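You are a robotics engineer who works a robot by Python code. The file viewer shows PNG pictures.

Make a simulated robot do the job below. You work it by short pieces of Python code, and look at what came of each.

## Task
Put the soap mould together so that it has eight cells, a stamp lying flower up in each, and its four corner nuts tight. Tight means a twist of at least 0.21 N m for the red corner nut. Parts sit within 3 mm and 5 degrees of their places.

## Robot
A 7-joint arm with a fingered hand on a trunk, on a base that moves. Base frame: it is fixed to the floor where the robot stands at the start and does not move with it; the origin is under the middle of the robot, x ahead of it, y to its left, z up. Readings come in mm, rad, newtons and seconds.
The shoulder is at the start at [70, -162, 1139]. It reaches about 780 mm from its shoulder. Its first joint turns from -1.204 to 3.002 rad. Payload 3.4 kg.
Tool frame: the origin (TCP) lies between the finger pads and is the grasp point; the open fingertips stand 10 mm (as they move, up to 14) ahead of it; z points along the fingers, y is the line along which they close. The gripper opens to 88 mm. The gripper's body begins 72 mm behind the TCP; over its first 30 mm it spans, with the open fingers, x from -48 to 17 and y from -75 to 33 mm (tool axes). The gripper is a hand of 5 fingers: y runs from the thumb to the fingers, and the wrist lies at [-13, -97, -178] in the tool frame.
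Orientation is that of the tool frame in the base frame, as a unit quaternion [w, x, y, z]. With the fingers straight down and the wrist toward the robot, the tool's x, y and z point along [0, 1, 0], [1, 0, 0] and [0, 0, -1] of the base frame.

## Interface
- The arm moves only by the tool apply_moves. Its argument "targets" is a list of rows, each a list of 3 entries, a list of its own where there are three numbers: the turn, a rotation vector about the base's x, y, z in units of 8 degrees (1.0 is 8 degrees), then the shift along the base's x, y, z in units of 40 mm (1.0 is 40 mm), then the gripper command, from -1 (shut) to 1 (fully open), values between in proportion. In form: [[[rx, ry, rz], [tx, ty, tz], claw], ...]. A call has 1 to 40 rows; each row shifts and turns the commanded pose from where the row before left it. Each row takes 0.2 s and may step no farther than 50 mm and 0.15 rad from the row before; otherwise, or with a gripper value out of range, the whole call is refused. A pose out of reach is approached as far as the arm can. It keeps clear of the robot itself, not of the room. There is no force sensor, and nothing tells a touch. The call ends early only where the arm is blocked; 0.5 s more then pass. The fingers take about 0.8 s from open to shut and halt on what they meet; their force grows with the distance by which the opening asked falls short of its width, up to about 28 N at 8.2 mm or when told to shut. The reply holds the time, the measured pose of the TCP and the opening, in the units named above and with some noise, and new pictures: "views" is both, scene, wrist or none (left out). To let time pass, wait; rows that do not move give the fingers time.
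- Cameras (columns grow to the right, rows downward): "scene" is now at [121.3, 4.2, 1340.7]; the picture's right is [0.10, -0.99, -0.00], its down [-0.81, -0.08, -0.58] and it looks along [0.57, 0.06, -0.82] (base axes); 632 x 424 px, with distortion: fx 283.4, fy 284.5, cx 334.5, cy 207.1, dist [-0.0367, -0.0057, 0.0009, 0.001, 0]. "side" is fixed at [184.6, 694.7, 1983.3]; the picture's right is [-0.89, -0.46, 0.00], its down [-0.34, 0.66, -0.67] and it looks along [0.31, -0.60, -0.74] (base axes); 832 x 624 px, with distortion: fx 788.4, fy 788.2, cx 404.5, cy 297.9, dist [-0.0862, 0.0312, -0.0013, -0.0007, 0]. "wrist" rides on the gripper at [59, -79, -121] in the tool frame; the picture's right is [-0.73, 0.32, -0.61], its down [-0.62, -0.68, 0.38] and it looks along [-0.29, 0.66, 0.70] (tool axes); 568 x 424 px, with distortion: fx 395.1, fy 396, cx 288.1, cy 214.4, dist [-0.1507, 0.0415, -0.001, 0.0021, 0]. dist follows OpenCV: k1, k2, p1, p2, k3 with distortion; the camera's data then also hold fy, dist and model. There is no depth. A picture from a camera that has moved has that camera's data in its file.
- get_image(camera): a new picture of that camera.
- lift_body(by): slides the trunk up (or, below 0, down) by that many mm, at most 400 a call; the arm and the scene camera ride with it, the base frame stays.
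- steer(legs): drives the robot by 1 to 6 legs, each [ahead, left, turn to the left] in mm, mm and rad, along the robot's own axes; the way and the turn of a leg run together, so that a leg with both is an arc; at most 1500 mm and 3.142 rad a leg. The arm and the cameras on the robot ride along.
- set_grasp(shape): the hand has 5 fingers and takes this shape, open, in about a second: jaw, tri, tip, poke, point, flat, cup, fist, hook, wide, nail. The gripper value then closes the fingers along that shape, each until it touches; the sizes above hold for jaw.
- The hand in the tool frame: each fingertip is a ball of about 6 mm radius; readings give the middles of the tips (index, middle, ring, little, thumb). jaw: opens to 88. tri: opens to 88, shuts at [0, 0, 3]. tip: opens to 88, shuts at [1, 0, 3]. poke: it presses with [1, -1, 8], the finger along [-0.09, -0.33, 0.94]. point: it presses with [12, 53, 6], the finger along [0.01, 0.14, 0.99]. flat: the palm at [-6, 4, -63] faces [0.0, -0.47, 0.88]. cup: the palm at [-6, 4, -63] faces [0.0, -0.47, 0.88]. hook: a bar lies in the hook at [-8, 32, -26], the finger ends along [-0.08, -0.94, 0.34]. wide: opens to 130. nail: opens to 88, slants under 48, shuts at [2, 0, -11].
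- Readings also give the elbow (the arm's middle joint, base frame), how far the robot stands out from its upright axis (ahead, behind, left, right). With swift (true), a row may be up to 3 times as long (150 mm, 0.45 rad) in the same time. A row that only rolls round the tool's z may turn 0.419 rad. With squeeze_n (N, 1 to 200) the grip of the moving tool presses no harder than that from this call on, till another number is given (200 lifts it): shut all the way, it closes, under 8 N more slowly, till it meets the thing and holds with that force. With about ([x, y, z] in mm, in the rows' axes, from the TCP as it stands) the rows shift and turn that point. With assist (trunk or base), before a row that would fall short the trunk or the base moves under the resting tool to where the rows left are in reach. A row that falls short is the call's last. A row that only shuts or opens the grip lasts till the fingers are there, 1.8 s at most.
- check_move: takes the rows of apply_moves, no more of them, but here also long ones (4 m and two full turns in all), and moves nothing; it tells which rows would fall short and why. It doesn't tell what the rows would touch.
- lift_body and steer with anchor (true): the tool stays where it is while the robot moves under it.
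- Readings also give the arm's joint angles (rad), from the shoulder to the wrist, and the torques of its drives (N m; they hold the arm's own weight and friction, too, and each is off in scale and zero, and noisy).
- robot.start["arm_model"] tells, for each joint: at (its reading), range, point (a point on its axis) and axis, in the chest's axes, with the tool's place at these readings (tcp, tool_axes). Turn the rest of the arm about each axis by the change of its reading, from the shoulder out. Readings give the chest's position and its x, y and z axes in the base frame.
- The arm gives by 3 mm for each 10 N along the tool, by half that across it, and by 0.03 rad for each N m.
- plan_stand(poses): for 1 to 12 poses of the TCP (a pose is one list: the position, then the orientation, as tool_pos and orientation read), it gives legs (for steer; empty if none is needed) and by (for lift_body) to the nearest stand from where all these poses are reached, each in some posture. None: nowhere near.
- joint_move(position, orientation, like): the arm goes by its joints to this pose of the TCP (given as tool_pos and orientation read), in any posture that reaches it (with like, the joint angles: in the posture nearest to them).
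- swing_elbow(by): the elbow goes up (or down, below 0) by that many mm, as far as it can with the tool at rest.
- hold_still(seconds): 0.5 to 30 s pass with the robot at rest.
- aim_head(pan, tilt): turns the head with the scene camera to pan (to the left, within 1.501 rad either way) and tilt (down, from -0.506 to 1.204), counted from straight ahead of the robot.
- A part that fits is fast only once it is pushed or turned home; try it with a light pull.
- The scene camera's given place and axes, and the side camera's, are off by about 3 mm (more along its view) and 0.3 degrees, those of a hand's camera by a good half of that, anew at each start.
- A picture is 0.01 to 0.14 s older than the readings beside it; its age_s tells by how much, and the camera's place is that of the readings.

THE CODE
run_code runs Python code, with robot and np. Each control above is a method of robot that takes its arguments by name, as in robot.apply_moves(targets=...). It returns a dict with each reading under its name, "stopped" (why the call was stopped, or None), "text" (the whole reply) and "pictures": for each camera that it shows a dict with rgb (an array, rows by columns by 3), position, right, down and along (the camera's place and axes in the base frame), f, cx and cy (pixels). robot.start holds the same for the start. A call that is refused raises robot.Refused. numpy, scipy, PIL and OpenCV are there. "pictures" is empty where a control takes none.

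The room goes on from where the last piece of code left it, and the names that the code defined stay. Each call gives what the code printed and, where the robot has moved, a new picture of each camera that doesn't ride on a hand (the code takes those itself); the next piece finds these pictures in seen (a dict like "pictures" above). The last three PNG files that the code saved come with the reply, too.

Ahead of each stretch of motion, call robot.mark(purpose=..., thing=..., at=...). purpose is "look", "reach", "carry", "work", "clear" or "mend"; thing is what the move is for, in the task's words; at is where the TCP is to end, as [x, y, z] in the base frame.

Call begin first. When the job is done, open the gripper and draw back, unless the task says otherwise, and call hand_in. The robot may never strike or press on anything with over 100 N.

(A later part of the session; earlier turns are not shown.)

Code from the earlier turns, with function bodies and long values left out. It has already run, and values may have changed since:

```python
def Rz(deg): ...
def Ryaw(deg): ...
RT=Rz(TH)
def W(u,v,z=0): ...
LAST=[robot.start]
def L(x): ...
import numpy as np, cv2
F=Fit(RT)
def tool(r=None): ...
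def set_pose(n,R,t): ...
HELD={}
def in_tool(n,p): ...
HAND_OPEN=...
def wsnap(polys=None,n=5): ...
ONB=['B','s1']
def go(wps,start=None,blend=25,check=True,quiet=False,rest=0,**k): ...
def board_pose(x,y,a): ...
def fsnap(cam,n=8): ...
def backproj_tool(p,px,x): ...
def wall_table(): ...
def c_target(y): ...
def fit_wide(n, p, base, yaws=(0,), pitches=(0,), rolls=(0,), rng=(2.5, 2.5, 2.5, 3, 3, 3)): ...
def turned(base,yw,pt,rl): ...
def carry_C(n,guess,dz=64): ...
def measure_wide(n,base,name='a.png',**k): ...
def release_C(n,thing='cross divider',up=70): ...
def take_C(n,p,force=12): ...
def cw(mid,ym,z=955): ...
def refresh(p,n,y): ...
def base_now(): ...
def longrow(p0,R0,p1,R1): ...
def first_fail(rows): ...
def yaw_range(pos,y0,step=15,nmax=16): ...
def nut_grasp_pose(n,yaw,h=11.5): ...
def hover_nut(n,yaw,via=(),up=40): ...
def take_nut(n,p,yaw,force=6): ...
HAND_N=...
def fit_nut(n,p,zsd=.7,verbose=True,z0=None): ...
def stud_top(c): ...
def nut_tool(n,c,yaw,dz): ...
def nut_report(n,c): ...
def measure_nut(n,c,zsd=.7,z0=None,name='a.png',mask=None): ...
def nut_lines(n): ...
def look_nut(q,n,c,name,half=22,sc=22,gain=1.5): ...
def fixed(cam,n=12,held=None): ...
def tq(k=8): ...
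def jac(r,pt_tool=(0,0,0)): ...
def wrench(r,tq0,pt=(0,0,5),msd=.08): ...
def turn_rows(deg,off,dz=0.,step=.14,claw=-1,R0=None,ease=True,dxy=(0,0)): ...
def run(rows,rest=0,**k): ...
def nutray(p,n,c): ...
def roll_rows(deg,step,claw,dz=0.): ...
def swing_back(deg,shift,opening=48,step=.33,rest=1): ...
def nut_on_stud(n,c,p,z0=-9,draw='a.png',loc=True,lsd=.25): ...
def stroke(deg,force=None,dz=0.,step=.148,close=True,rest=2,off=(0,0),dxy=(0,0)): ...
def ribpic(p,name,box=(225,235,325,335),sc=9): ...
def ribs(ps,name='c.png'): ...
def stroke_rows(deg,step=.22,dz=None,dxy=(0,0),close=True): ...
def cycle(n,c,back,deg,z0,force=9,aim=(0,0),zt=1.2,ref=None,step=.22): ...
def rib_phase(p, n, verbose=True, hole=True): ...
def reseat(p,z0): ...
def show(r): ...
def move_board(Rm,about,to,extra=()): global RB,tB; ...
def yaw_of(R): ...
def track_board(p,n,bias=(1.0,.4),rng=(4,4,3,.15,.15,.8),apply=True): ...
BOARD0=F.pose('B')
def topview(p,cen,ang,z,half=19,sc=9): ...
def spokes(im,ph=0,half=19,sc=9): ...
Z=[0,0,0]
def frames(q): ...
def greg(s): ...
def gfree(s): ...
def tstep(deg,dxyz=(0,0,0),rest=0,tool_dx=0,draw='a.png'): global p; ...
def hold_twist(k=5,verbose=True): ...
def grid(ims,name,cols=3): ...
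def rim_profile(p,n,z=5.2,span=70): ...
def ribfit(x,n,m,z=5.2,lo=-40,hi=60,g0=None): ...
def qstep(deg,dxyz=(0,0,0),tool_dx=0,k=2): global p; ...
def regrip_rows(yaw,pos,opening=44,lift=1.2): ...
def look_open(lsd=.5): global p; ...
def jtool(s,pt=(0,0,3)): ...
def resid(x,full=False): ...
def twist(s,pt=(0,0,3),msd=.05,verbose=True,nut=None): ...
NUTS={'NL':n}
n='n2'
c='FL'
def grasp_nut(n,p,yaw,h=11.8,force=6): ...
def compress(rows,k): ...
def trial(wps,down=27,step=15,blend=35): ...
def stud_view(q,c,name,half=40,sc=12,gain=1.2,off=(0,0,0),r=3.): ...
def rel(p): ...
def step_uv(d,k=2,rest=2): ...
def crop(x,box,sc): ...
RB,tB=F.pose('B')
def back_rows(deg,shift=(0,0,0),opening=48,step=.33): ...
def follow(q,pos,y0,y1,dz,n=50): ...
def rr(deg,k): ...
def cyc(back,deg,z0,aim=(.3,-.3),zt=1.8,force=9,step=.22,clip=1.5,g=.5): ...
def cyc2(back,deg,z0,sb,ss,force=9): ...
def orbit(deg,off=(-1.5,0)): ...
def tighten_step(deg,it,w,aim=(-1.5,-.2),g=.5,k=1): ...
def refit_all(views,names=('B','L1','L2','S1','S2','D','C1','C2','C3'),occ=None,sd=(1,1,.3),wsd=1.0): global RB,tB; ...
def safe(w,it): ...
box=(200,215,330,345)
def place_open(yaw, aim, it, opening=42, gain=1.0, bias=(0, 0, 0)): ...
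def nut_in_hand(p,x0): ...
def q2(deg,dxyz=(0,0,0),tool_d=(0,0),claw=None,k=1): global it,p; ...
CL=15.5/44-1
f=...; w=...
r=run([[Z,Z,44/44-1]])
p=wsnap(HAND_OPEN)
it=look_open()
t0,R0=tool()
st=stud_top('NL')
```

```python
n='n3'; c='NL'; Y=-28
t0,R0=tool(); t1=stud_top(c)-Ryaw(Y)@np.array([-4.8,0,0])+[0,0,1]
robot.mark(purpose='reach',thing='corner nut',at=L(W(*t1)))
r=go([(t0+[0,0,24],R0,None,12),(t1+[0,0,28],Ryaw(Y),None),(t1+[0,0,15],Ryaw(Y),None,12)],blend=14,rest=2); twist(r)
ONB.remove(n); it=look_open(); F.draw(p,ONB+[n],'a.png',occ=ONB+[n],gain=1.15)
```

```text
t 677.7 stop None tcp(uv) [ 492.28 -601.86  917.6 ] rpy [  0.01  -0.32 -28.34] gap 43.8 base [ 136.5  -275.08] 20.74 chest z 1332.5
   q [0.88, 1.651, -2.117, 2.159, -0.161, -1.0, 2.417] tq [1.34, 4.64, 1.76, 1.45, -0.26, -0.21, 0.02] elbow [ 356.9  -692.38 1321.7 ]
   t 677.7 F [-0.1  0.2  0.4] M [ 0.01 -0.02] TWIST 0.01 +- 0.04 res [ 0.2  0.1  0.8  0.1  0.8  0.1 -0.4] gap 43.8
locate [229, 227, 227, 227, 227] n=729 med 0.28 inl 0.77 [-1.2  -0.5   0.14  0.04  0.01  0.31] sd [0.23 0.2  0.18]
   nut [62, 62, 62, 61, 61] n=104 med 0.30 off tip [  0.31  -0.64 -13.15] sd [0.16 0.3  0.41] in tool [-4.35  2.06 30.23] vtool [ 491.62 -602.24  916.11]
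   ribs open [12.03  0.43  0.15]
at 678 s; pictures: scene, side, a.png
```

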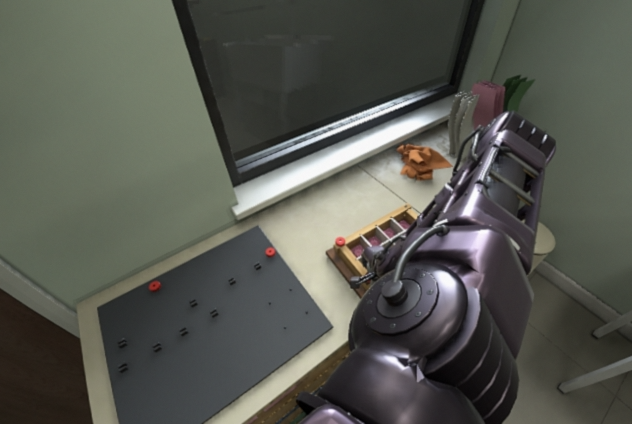

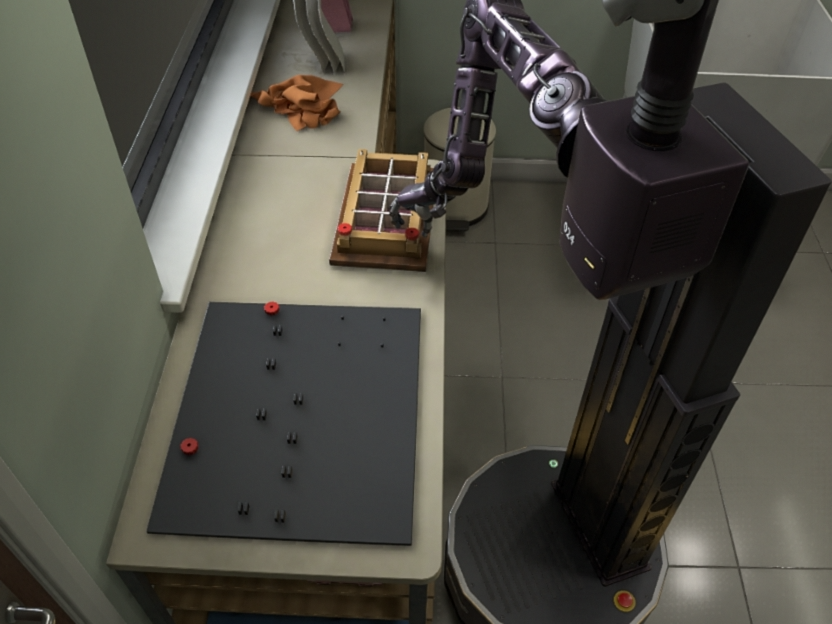

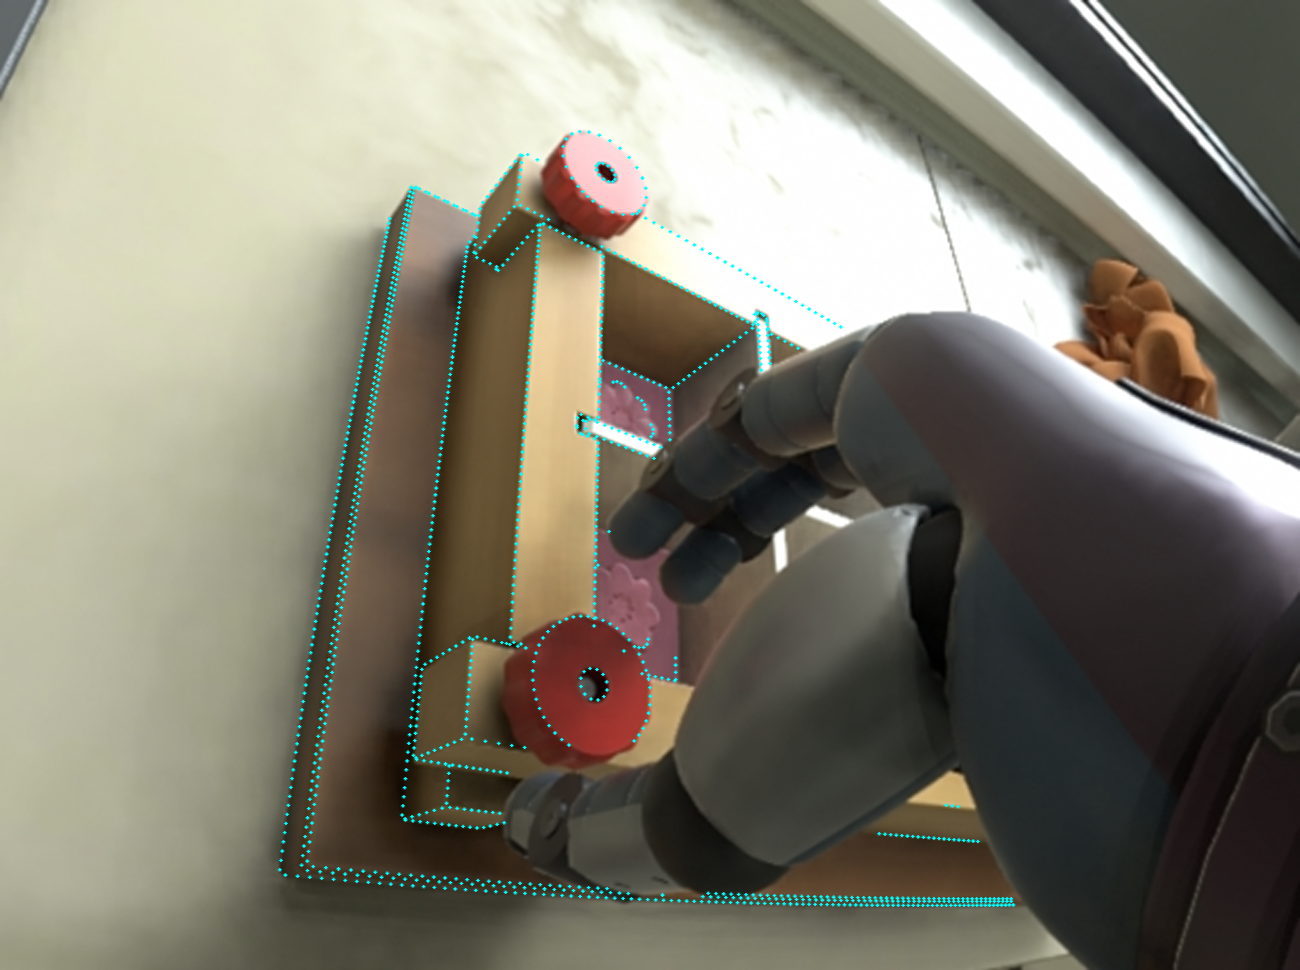

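```python
t0,R0=tool(); Y=-24; nutp=t0+R0@np.array([-4.1,1.7,29.6]); tgt=nutp-Ryaw(Y)@np.array([-4.7,0,12.6]); print(tgt)
d=tgt-t0; rows=[[[0,0,(Y-yaw_of(R0))/8*a],(RT@(np.r_[d[:2]*a,d[2]*b])/40).tolist(),o/44-1] for a,b,o in((.5,.2,43),(.5,.4,42),(0,.3,41),(0,.1,40))]
r=run(rows,rest=2); twist(r); it=look_open(); print(tool()[0])
```

```text
[ 493.89 -602.06  900.61]
t 679.1 stop None tcp(uv) [ 495.26 -602.81  901.2 ] rpy [ -0.    -0.32 -24.13] gap 40.2 base [ 136.5  -275.08] 20.74 chest z 1332.4
   q [0.855, 1.607, -2.14, 2.089, -0.246, -0.948, 2.452] tq [1.52, 4.95, 1.49, 1.52, -0.34, -0.22, 0.02] elbow [ 366.09 -687.85 1313.  ]
   tips [[7.6, 26.2, 3.6], [-7.2, 26.0, 2.7]] [-0.2, -26.7, 2.2] roll room [1.222, -0.873]
   t 679.1 F [-0.2 -0.3 -0.6] M [0. 0.] TWIST -0.01 +- 0.04 res [ 0.2  0.1 -0.1 -0.   0.   0.1  0. ] gap 40.2
locate [212, 212, 210, 210, 204] n=763 med 0.31 inl 0.74 [ 0.95 -0.75 -0.12  0.17  0.13  0.14] sd [0.16 0.19 0.18]
   nut [44, 44, 44, 44, 44] n=73 med 0.24 off tip [  0.61  -0.08 -12.24] sd [0.21 0.33 0.48] in tool [-3.9  -1.29 12.42] vtool [ 494.54 -603.49  899.22]
   ribs open [12.64  0.35  0.17]
[ 495.26 -602.81  901.2 ]
at 679 s; pictures: scene, side
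```

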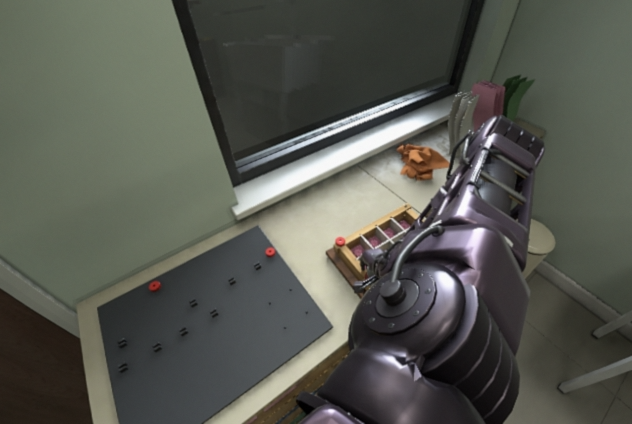

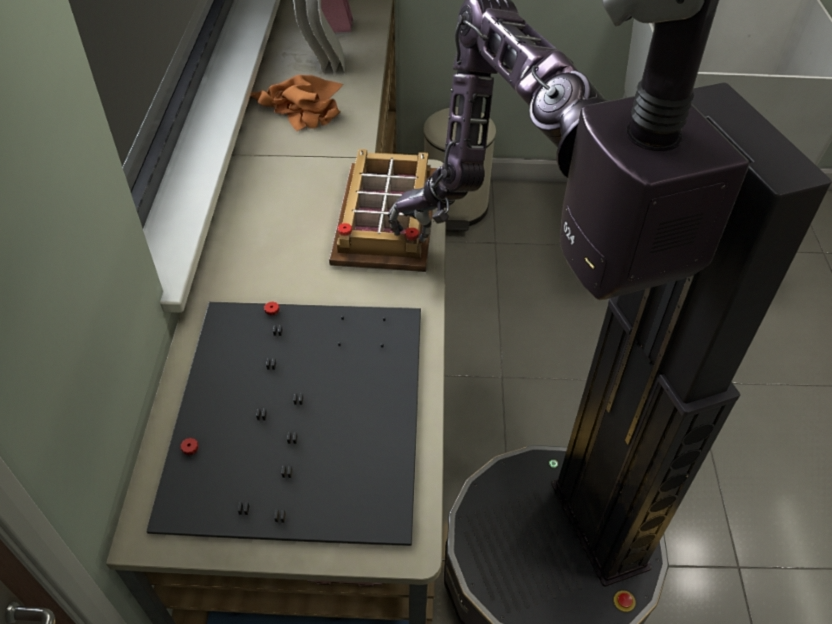

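```python
robot.mark(purpose='work',thing='corner nut',at=L(W(*tool()[0])))
R=tool()[1]; sh=R@np.array([.5,-1.3,0])+[0,0,-.4]; CL=15/44-1
r=run([[Z,(RT@sh/40).tolist(),33/44-1],[Z,Z,CL]],rest=2,squeeze_n=200); w=twist(r)
p=wsnap(HAND_N); it=nut_in_hand(p,(-4.5,0)); print(it)
def pinch_twist(first=12,nmax=5,step=6):
    global w
    w=q2(first,orbit(first,(-4.7,.5)),tool_d=(-.6,0))
    for i in range(nmax):
        f=np.array(LAST[0]['fingertips'])
        if it[0]<-8 or it[0]>-1.5 or f[4][0]-it[0]>6.5 or np.linalg.norm(w[:2])>6 or f[1][0]<-11.5: break
        w=q2(step,orbit(step,(-5,.5)),tool_d=(-.3 if w[0]>-3.5 else 0,0))
    cv2.imwrite('a.png',np.clip(255*(crop(p,box,8)/255.)**.7,0,255).astype(np.uint8)[...,::-1])
if -6.3<it[0]<-3: pinch_twist()
```

```text
t 680.8 stop None tcp(uv) [ 492.82 -600.46  898.7 ] rpy [  0.16  -0.16 -23.8 ] gap 19.7 base [ 136.5  -275.08] 20.74 chest z 1330.8
   q [0.853, 1.604, -2.14, 2.089, -0.248, -0.948, 2.454] tq [2.19, 5.83, 2.01, -0.82, -0.48, -0.75, 0.04] elbow [ 365.66 -686.87 1311.5 ]
   tips [[8.1, 13.6, 2.1], [-8.3, 16.7, 2.0]] [0.2, -16.5, 2.0] roll room [1.222, -0.873]
   t 680.8 F [-1.8  3.9  0.9] M [-0.    0.01] TWIST 0.02 +- 0.04 res [ 0.3  0.5 -0.5 -0.2 -0.5  0.3  0.2] gap 19.7
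[-5.7   0.89 12.35]
yaw -35.7 twist 0.16 [0.16] F [-3.1  3.3  2. ] nut [-6.9  1.5 12.7] rib 13.2 (a 0.28) tips [ 8.1 13.6  2.1] [-7.5 17.5  2.8] [ -3.3 -15.9   2.2] gap 20.0 tcp [ 493.9 -599.   900.5]
yaw -41.8 twist 0.04 [0.04] F [-3.2 -5.4 -0.3] nut [-8.5 -0.2 10.9] rib 14.8 (a 0.36) tips [6.8 8.5 1.5] [-7.9 10.7  0.7] [ 7.6  4.2 -4.7] gap 15.0 tcp [ 498.2 -604.3  897.8]
at 684 s; pictures: scene, side, a.png
```

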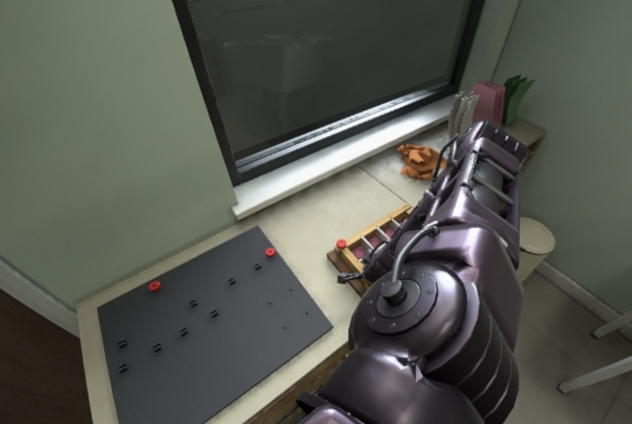

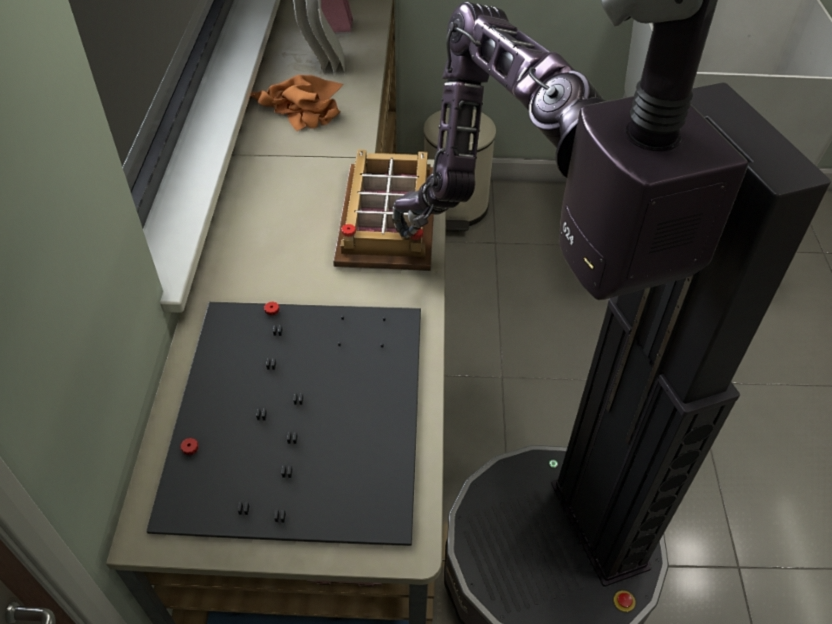

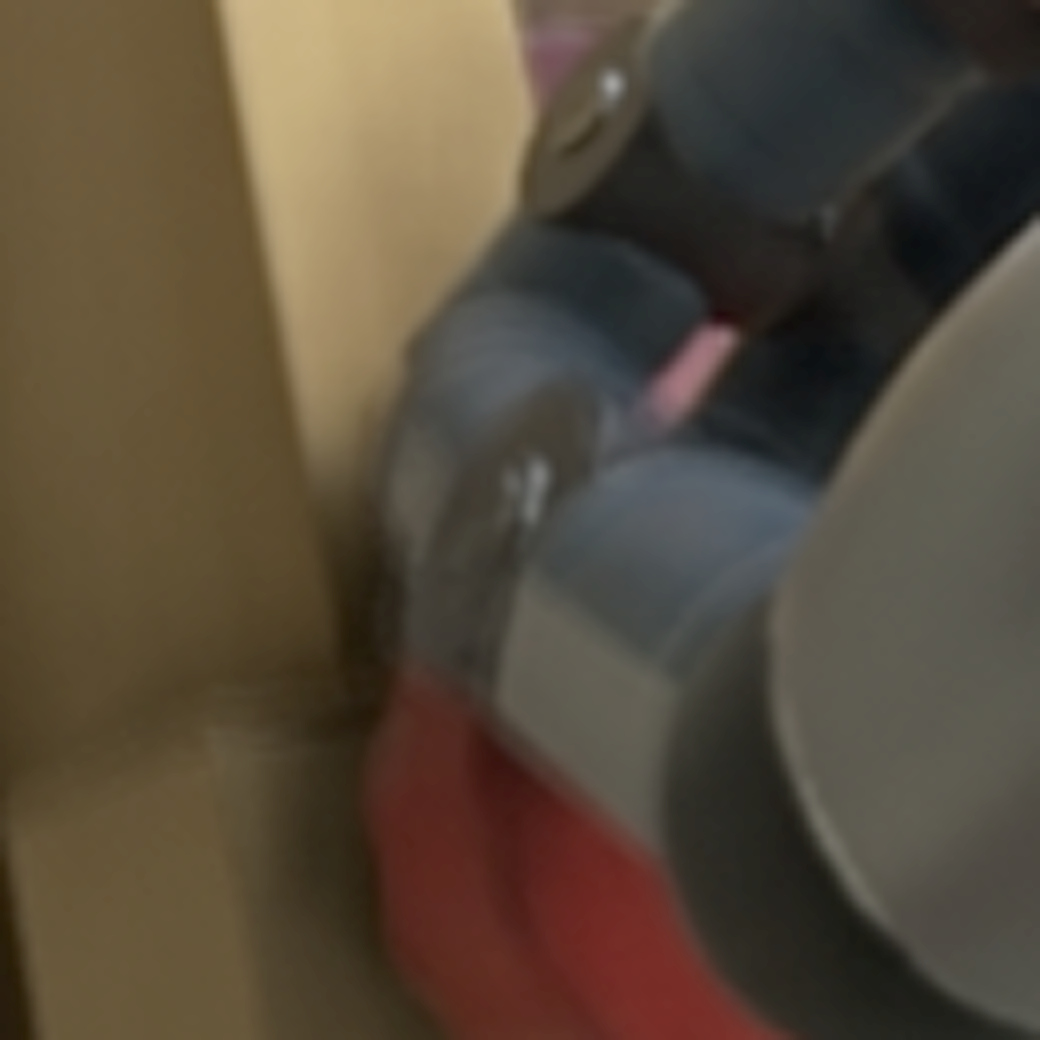

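```python
robot.mark(purpose='mend',thing='corner nut',at=L(W(*(stud_top(c)+[0,0,6]))))
r=run([[Z,[0,0,3/40],30/44-1],[Z,(RT@np.array([-4,1,3.])/40).tolist(),54/44-1]],rest=2); twist(r)
p=wsnap(HAND_OPEN); qs=fsnap('side',12)
F.draw(p,ONB,'a.png',occ=ONB,gain=1.15)
```

```text
t 685.2 stop None tcp(uv) [ 491.57 -603.84  903.6 ] rpy [  0.16   0.02 -41.93] gap 54.1 base [ 136.5  -275.08] 20.74 chest z 1331.5
   q [0.866, 1.562, -2.094, 2.138, 0.007, -1.138, 2.56] tq [1.93, 4.45, 1.62, 1.78, -0.31, -0.2, 0.01] elbow [ 379.17 -681.61 1304.9 ]
   tips [[6.7, 33.1, 3.1], [-8.0, 32.2, 3.5]] [-1.0, -34.7, 2.7] roll room [0.873, -1.222]
   t 685.2 F [ 0.  -0.2  0. ] M [ 0.   -0.01] TWIST -0.02 +- 0.04 res [ 0.1 -0.3  0.2  0.   0.3 -0.1 -0.1] gap 54.1
at 685 s; pictures: scene, side, a.png
```

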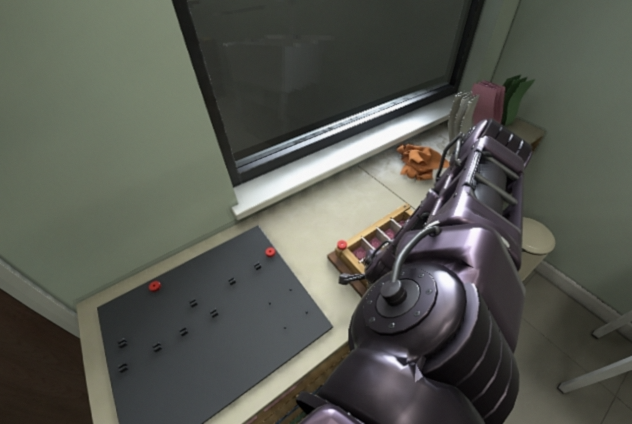

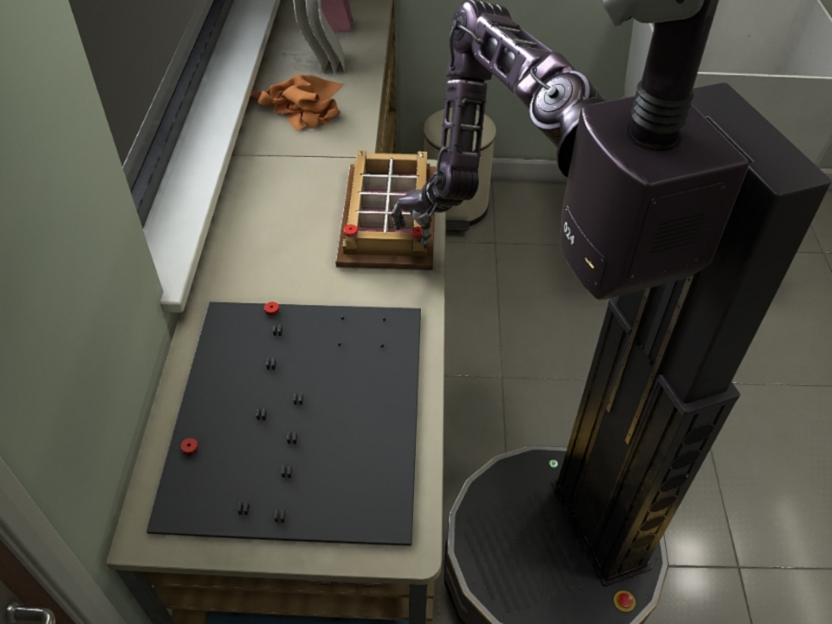

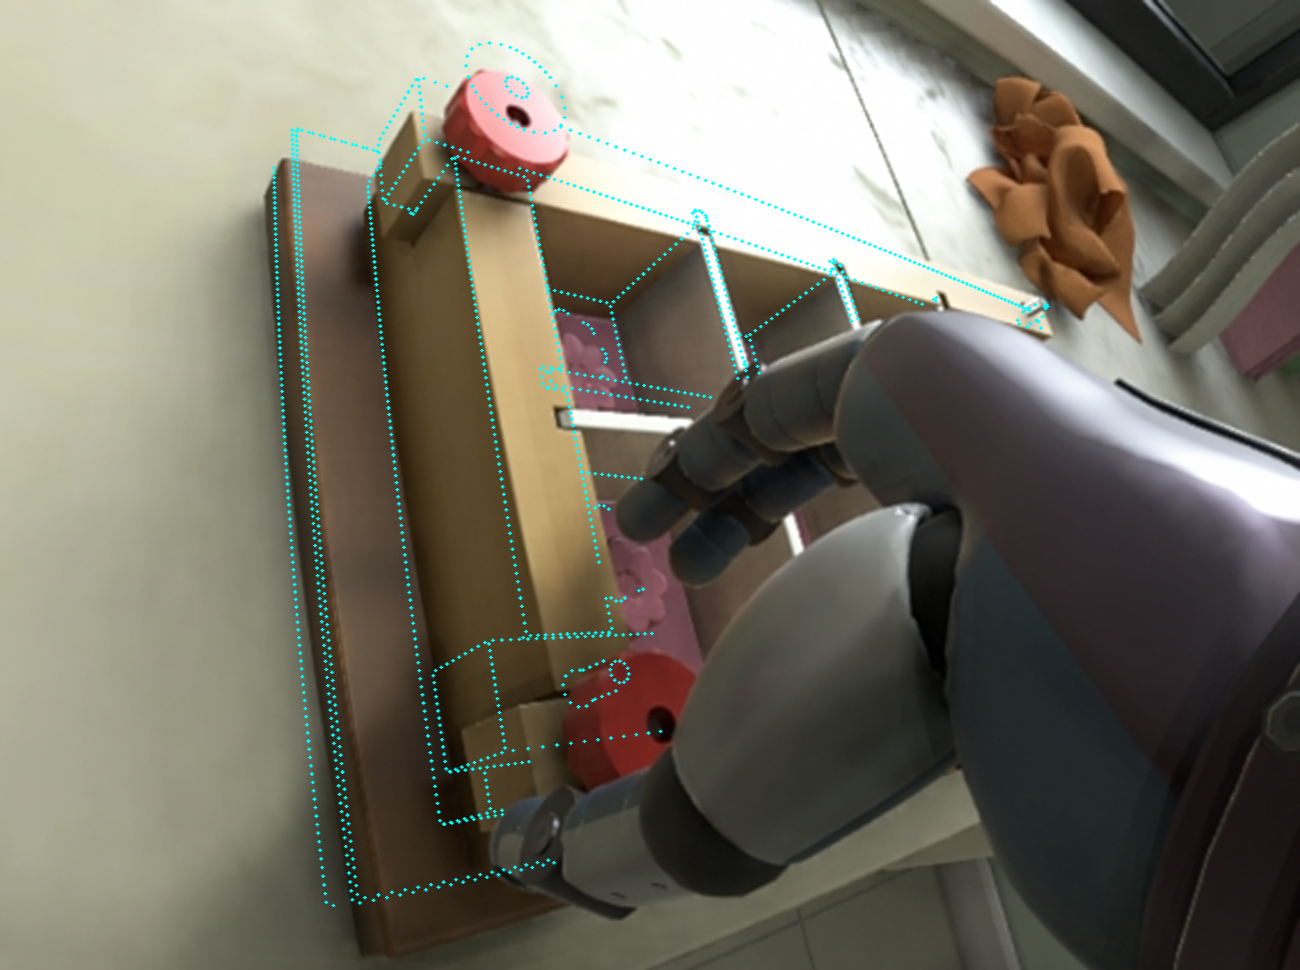

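```python
set_pose(n,np.eye(3),stud_top(c)+[0,0,-12.4])
move_board(Rz(2.6),stud_top(c),stud_top(c)+[-13,-2.5,0],extra=[n])
track_board(p,n,bias=(-.5,-.5),rng=(5,5,3,.15,.15,1.5)); track_board(p,n,bias=(-.5,-.5))
qs=fixed('side',held=n)
refit_all([p,qs],names=('B','L1','L2','S1','S2','D'))
print('stud',stud_top(c),'board',tB-BOARD0[1],F.G['B.a'],'near edge u',[board_pose(-99.4,y,0)[1][:2] for y in(159,-159)])
nut_on_stud(n,c,p,z0=-12.4,lsd=.5); print(ribfit(p,n,12,lo=-55,hi=55))
```

```text
track [244, 244, 244, 244, 243, 194, 176] med 0.26 board moved at the hand [ 2.39 -1.64  0.88] turn -0.05
track [245, 245, 245, 244, 244, 244, 232] med 0.25 board moved at the hand [0.01 0.02 0.91] turn -0.02
   side 951 med|r| 0.31 inl 0.79
[ 0.52 -1.35 -0.91  0.   -0.01 -0.01]
   wrist 981 med|r| 0.17 inl 0.85
   side 638 med|r| 0.27 inl 0.86
{'B': [-0.67, 0.37, 0.02], 'L1': [1.08, 0.24, 0.73], 'L2': [-0.46, 0.02, 0.3], 'S1': [0.07, -0.12, -0.01], 'S2': [-0.27, 0.18, -0.01], 'D': [0.48, -0.41, 0.2]}
stud [ 479.9  -610.14  899.02] board [-8.5  17.78  0.  ] -0.659357822485215 near edge u [array([ 448.83, -578.83]), array([ 445.17, -896.81])]
locate [290, 289, 289, 289, 289] n=733 med 0.18 inl 0.84 [-0.08 -0.28 -0.42  0.06  0.06 -0.09] sd [0.16 0.13 0.15]
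   nut [28, 28, 28, 28, 28] n=48 med 0.24 off tip [ -0.2   -0.26 -12.17] sd [0.14 0.45 0.59] in tool [-13.49  -4.69  16.38] vtool [ 492.19 -603.58  903.27]
(np.float64(16.80128700478376), np.float64(0.25137038708191084), np.float64(0.3473094526963576))
at 685 s; pictures: a.png
```

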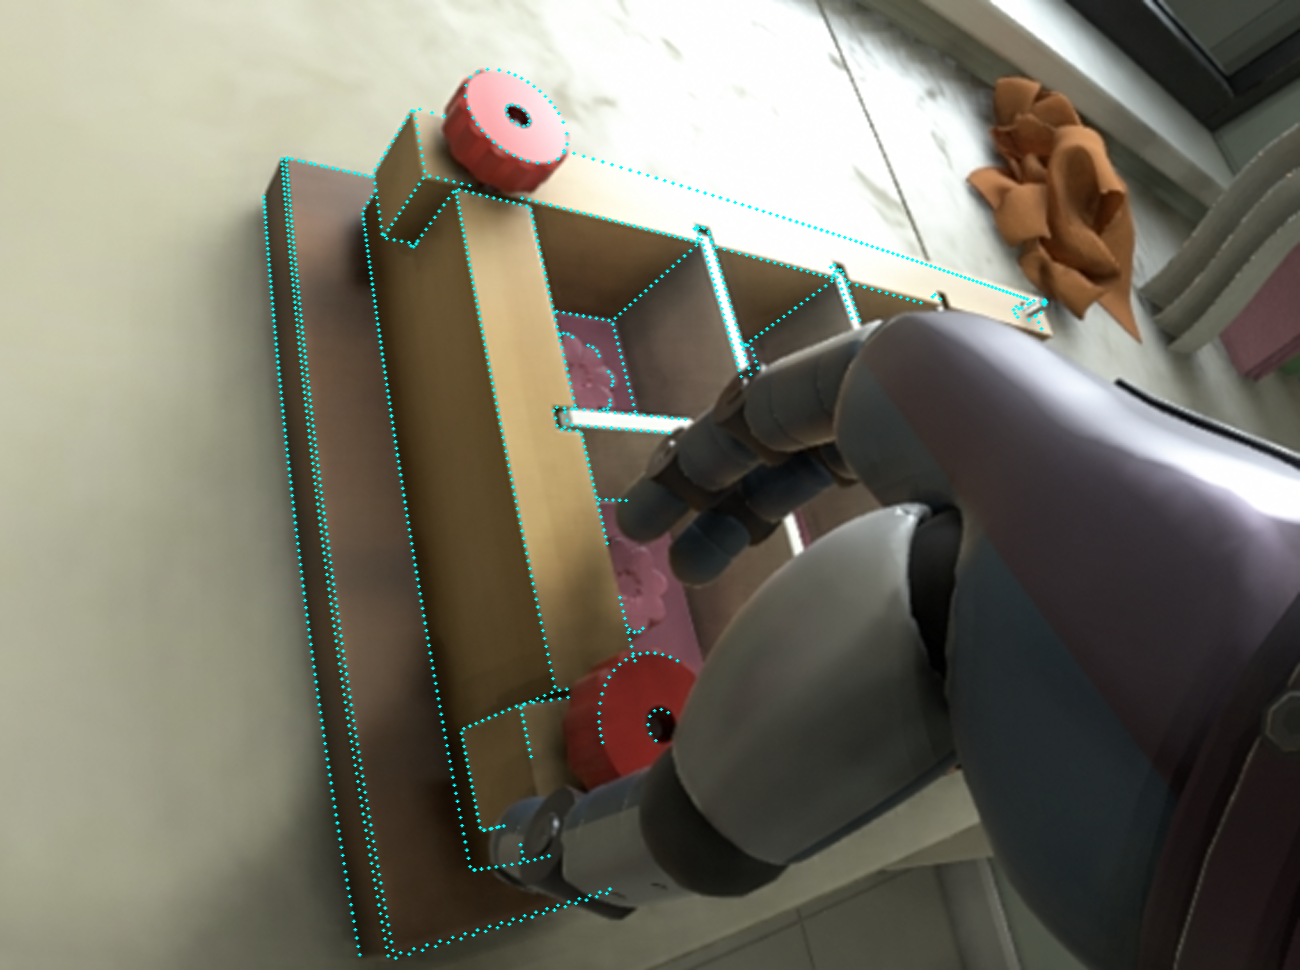

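```python
it=in_tool(n,p)[1]; t0,R0=tool(); Y=-28; nutp=t0+R0@it; tgt=nutp-Ryaw(Y)@np.array([-1.5,-.3,12.2]); print(tgt)
robot.mark(purpose='work',thing='corner nut',at=L(W(*tgt)))
d=tgt-t0; rows=[[[0,0,(Y-yaw_of(R0))/8*a],(RT@(np.r_[d[:2]*a,d[2]*b])/40).tolist(),o/44-1] for a,b,o in((.3,0,54),(.4,0,50),(.3,.5,44),(0,.5,40))]
r=run(rows,rest=2); twist(r); it=look_open(); print(tool()[0])
```

```text
[ 480.06 -609.53  899.39]
t 686.7 stop None tcp(uv) [ 478.5  -608.88  900.  ] rpy [  0.33  -0.32 -28.02] gap 40.3 base [ 136.5  -275.08] 20.74 chest z 1331.5
   q [0.803, 1.607, -2.133, 2.112, -0.253, -1.004, 2.531] tq [1.42, 4.76, 1.31, 1.56, -0.3, -0.24, 0.04] elbow [ 368.51 -688.1  1313.8 ]
   tips [[7.7, 26.1, 3.2], [-7.9, 25.3, 2.5]] [0.1, -27.4, 2.0] roll room [1.047, -1.047]
   t 686.7 F [0.1 0.  0.3] M [-0.01 -0.01] TWIST 0.02 +- 0.04 res [ 0.4 -0.8 -0.3  0.2  0.1 -0.4 -0.1] gap 40.3
locate [270, 270, 270, 270, 270] n=725 med 0.21 inl 0.84 [ 1.12 -0.79 -1.36  0.07 -0.02 -0.08] sd [0.14 0.16 0.15]
   nut [46, 46, 46, 46, 46] n=73 med 0.14 off tip [  0.34  -0.34 -12.1 ] sd [0.18 0.33 0.46] in tool [-1.5   1.06 12.32] vtool [ 479.92 -608.71  899.25]
   ribs open [15.17  0.35  0.17]
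[ 478.5  -608.88  900.  ]
at 687 s; pictures: scene, side
```

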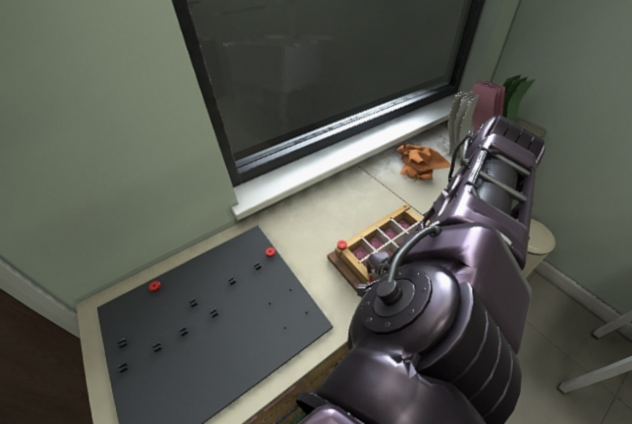

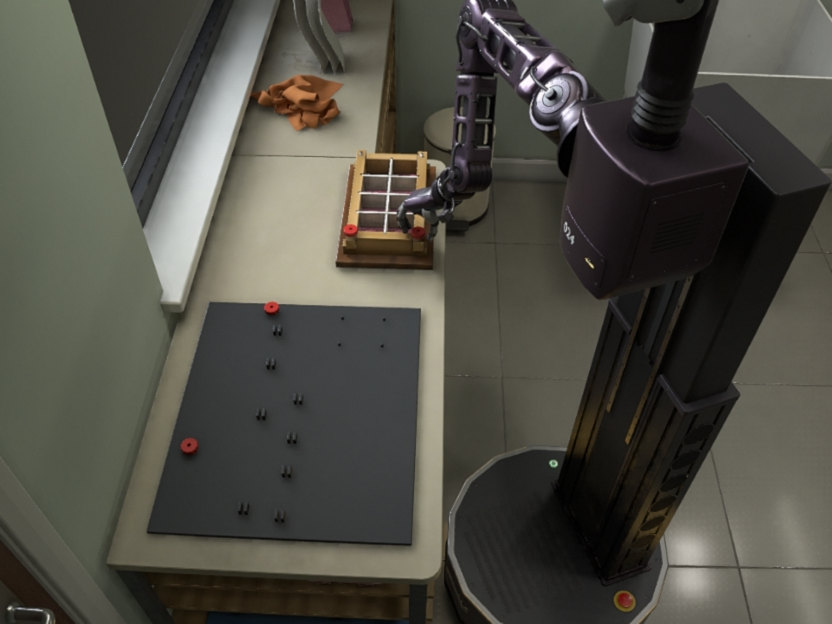

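```python
R=tool()[1]; sh=R@np.array([-.2,.8,0])+[0,0,-.9]; CL=-1
r=run([[Z,(RT@sh/40).tolist(),33/44-1],[Z,Z,CL]],rest=3,squeeze_n=200); w=twist(r)
p=wsnap(HAND_N); it=nut_in_hand(p,(-1.5,0)); print(it)
def tri_twist(first=12,nmax=5,step=5):
    global w
    w=q2(first,orbit(first,(-2,0)))
    for i in range(nmax):
        f=np.array(LAST[0]['fingertips'])
        if it[0]<-4.6 or it[0]>.3 or f[4][0]-it[0]>1.5 or np.linalg.norm(w[:2])>5.5 or f[1][0]<-12 or f[0][0]>11.5: break
        w=q2(step,orbit(step,(-2.5,0)),tool_d=(float(np.clip(.4*(it[0]+2.8),-.4,.4)),0))
    cv2.imwrite('a.png',np.clip(255*(crop(p,box,8)/255.)**.7,0,255).astype(np.uint8)[...,::-1])
if -3.2<it[0]<0: tri_twist()
```

```text
t 689.2 stop None tcp(uv) [ 478.2  -613.04  899.  ] rpy [  0.25  -0.4  -28.34] gap 15.7 base [ 136.46 -275.17] 20.74 chest z 1332.9
   q [0.799, 1.606, -2.136, 2.107, -0.255, -1.004, 2.538] tq [2.71, 3.95, 2.74, 2.56, -1.4, -0.07, 0.04] elbow [ 368.51 -688.1  1313.8 ]
   tips [[13.6, 12.7, 3.0], [-9.9, 11.3, 1.9]] [1.8, -16.3, 2.1] roll room [1.222, -1.047]
   t 689.2 F [ 3.5  0.8 -1.3] M [-0.01  0.  ] TWIST -0.16 +- 0.04 res [-0.7 -0.7 -0.3  0.  -0.5 -0.4  0.2] gap 15.7
[ 2.46 -0.08 10.62]
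at 689 s; pictures: scene, side
```

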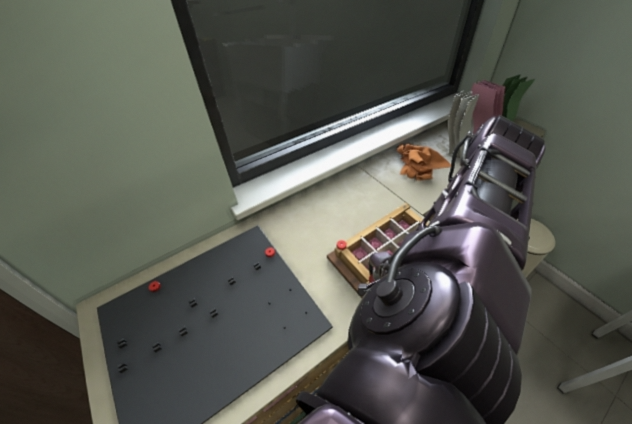

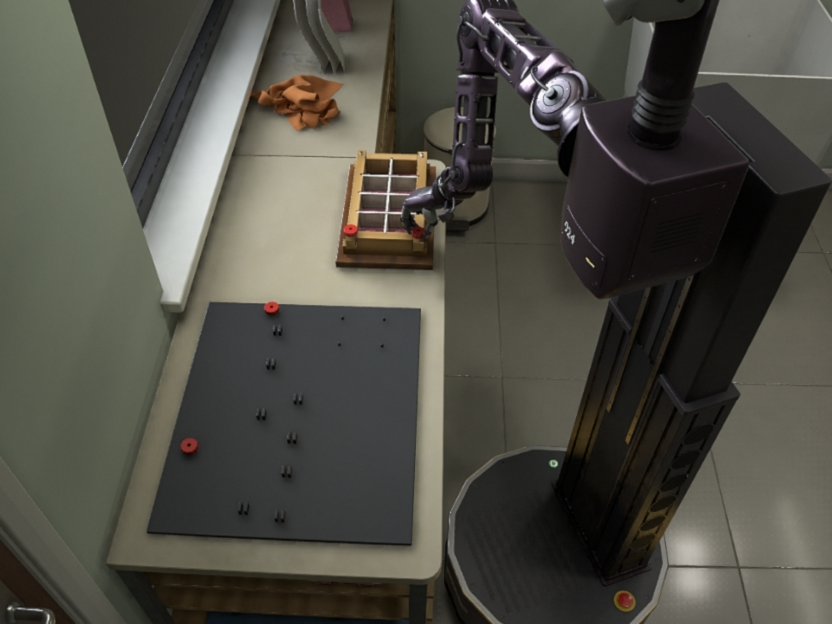

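```python
r=run([[Z,Z,38/44-1]]); twist(r)
p=wsnap(HAND_OPEN); track_board(p,n,bias=(.6,0)); it=look_open()
r=place_open(-21,(-3.8,.3,11.9),it,opening=40); twist(r); it=look_open(); print(tool()[0])
```

```text
t 690.5 stop None tcp(uv) [ 479.06 -608.15  898.3 ] rpy [  0.33  -0.32 -28.18] gap 39.4 base [ 136.5  -275.08] 20.74 chest z 1330.3
   q [0.801, 1.606, -2.135, 2.107, -0.257, -1.0, 2.536] tq [1.16, 5.26, 1.36, 1.53, -0.34, -0.24, 0.03] elbow [ 364.36 -688.7  1313.3 ]
   tips [[8.8, 24.6, 3.2], [-7.6, 24.8, 3.6]] [-0.2, -25.9, 2.5] roll room [1.222, -1.047]
   t 690.5 F [-0.1 -0.1 -0.5] M [0. 0.] TWIST -0.01 +- 0.04 res [-0.5  0.3  0.2 -0.1 -0.1  0.2  0.1] gap 39.4
track [269, 269, 269, 269, 269, 269, 269] med 0.22 board moved at the hand [ 0.12 -0.41  0.9 ] turn 0.01
locate [268, 268, 268, 268, 268] n=723 med 0.21 inl 0.83 [ 0.58 -0.08 -0.82  0.05 -0.01 -0.  ] sd [0.14 0.16 0.15]
   nut [46, 46, 46, 46, 46] n=70 med 0.18 off tip [  0.32  -0.2  -12.01] sd [0.18 0.34 0.47] in tool [-0.74  0.3  11.14] vtool [ 480.33 -610.02  898.16]
   ribs open [16.39  0.38  0.13]
t 691.8 stop None tcp(uv) [ 480.88 -605.91  899.1 ] rpy [  0.08  -0.08 -20.64] gap 40.3 base [ 136.5  -275.08] 20.74 chest z 1330.3
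   q [0.791, 1.627, -2.129, 2.093, -0.347, -0.923, 2.484] tq [1.46, 5.45, 1.33, 1.35, -0.31, -0.17, 0.02] elbow [ 366.05 -693.35 1317.7 ]
   tips [[7.3, 26.3, 2.4], [-7.8, 26.7, 3.6]] [-0.4, -27.0, 1.8] roll room [1.222, -0.873]
   t 691.8 F [-0.   0.1  0.3] M [0.01 0.01] TWIST -0.02 +- 0.04 res [ 1.   1.1 -0.1 -0.2  0.2  0.6 -0. ] gap 40.3
locate [261, 261, 261, 261, 261] n=766 med 0.21 inl 0.83 [ 0.88 -0.45 -0.99  0.04 -0.03 -0.05] sd [0.13 0.17 0.16]
   nut [49, 49, 49, 49, 49] n=69 med 0.18 off tip [  0.19  -0.17 -11.87] sd [0.22 0.3  0.45] in tool [-4.02  0.15 12.1 ] vtool [ 481.46 -606.95  899.26]
   ribs open [15.96  0.38  0.18]
[ 480.88 -605.91  899.1 ]
at 692 s; pictures: scene, side
```

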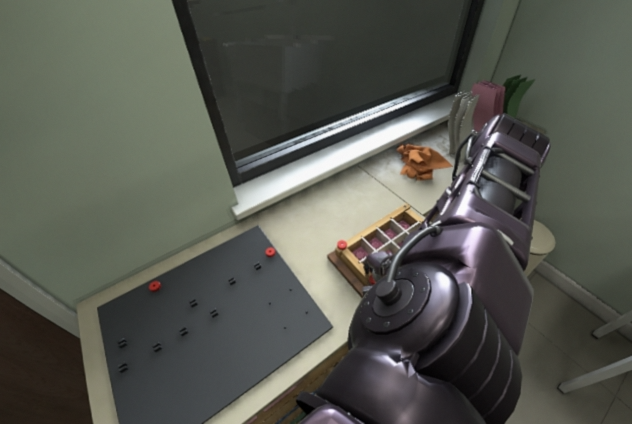

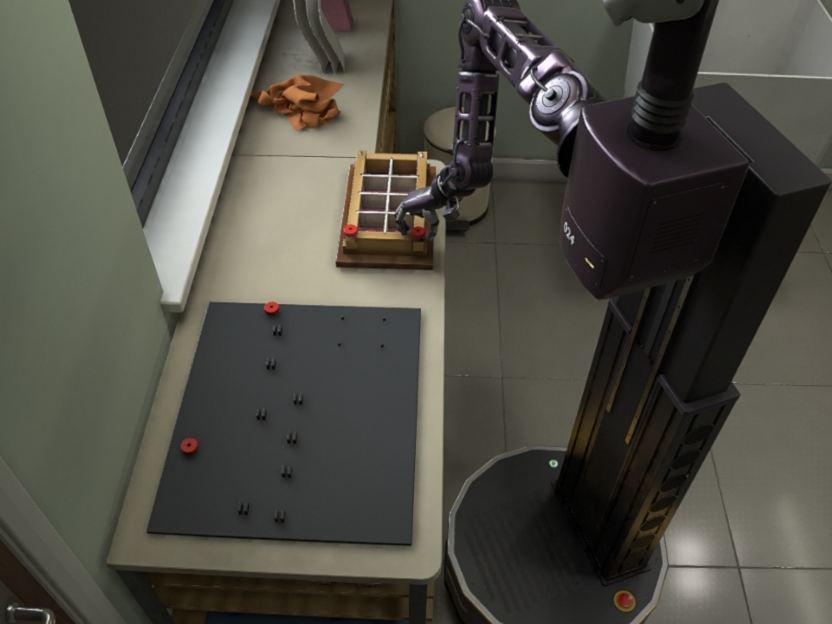

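```python
R=tool()[1]; sh=R@np.array([-.4,0,0])+[0,0,-1.0]+orbit(-7,(-4,0)); CL=16/44-1
r=run([[[0,0,7/8],(RT@sh/40).tolist(),33/44-1],[Z,Z,CL]],rest=2,squeeze_n=200); w=twist(r)
p=wsnap(HAND_N); it=nut_in_hand(p,(-4,0)); print(it)
if -5.6<it[0]<-2.5: pinch_twist(12,6,5)
```

```text
t 693.5 stop None tcp(uv) [ 478.24 -605.66  898.7 ] rpy [  0.15  -0.18 -13.9 ] gap 19.7 base [ 136.5  -275.08] 20.74 chest z 1330.4
   q [0.773, 1.642, -2.136, 2.07, -0.464, -0.848, 2.475] tq [0.77, 5.94, 1.2, 0.65, -0.1, -0.38, 0.0] elbow [ 360.11 -692.12 1317.7 ]
   tips [[7.7, 15.4, 2.9], [-7.8, 18.1, 3.1]] [2.2, -13.5, 2.1] roll room [1.396, -0.873]
   t 693.5 F [-1.4  0.3 -0.2] M [ 0.01 -0.  ] TWIST 0.01 +- 0.04 res [-0.1  0.3  0.5  0.1  0.4  0.2 -0.2] gap 19.7
[-5.4   2.32 12.37]
yaw -25.4 twist 0.16 [0.16] F [-4.2  2.5  1. ] nut [-5.2  0.9 11.4] rib 13.1 (a 0.24) tips [ 7.2 14.8  2.8] [-6.6 17.6  2.9] [ -2.3 -15.5   2.7] gap 20.3 tcp [ 480.3 -604.2  899.9]
yaw -30.6 twist 0.22 [0.22] F [-3.8  2.6  0.2] nut [-6.4  1.7 12.2] rib 15.1 (a 0.25) tips [ 8.1 12.9  2.7] [-6.6 17.6  2.9] [ -3.4 -16.2   1.9] gap 20.3 tcp [ 480.8 -604.   899.7]
yaw -35.8 twist 0.21 [0.21] F [-5.   2.1  0.2] nut [-7.6  1.1 12.1] rib 17.8 (a 0.38) tips [ 6.7 11.4  1.9] [-6.6 17.6  2.9] [  3.6 -14.7   2.1] gap 19.7 tcp [ 483.1 -602.2  899.5]
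at 696 s; pictures: scene, side, a.png
```

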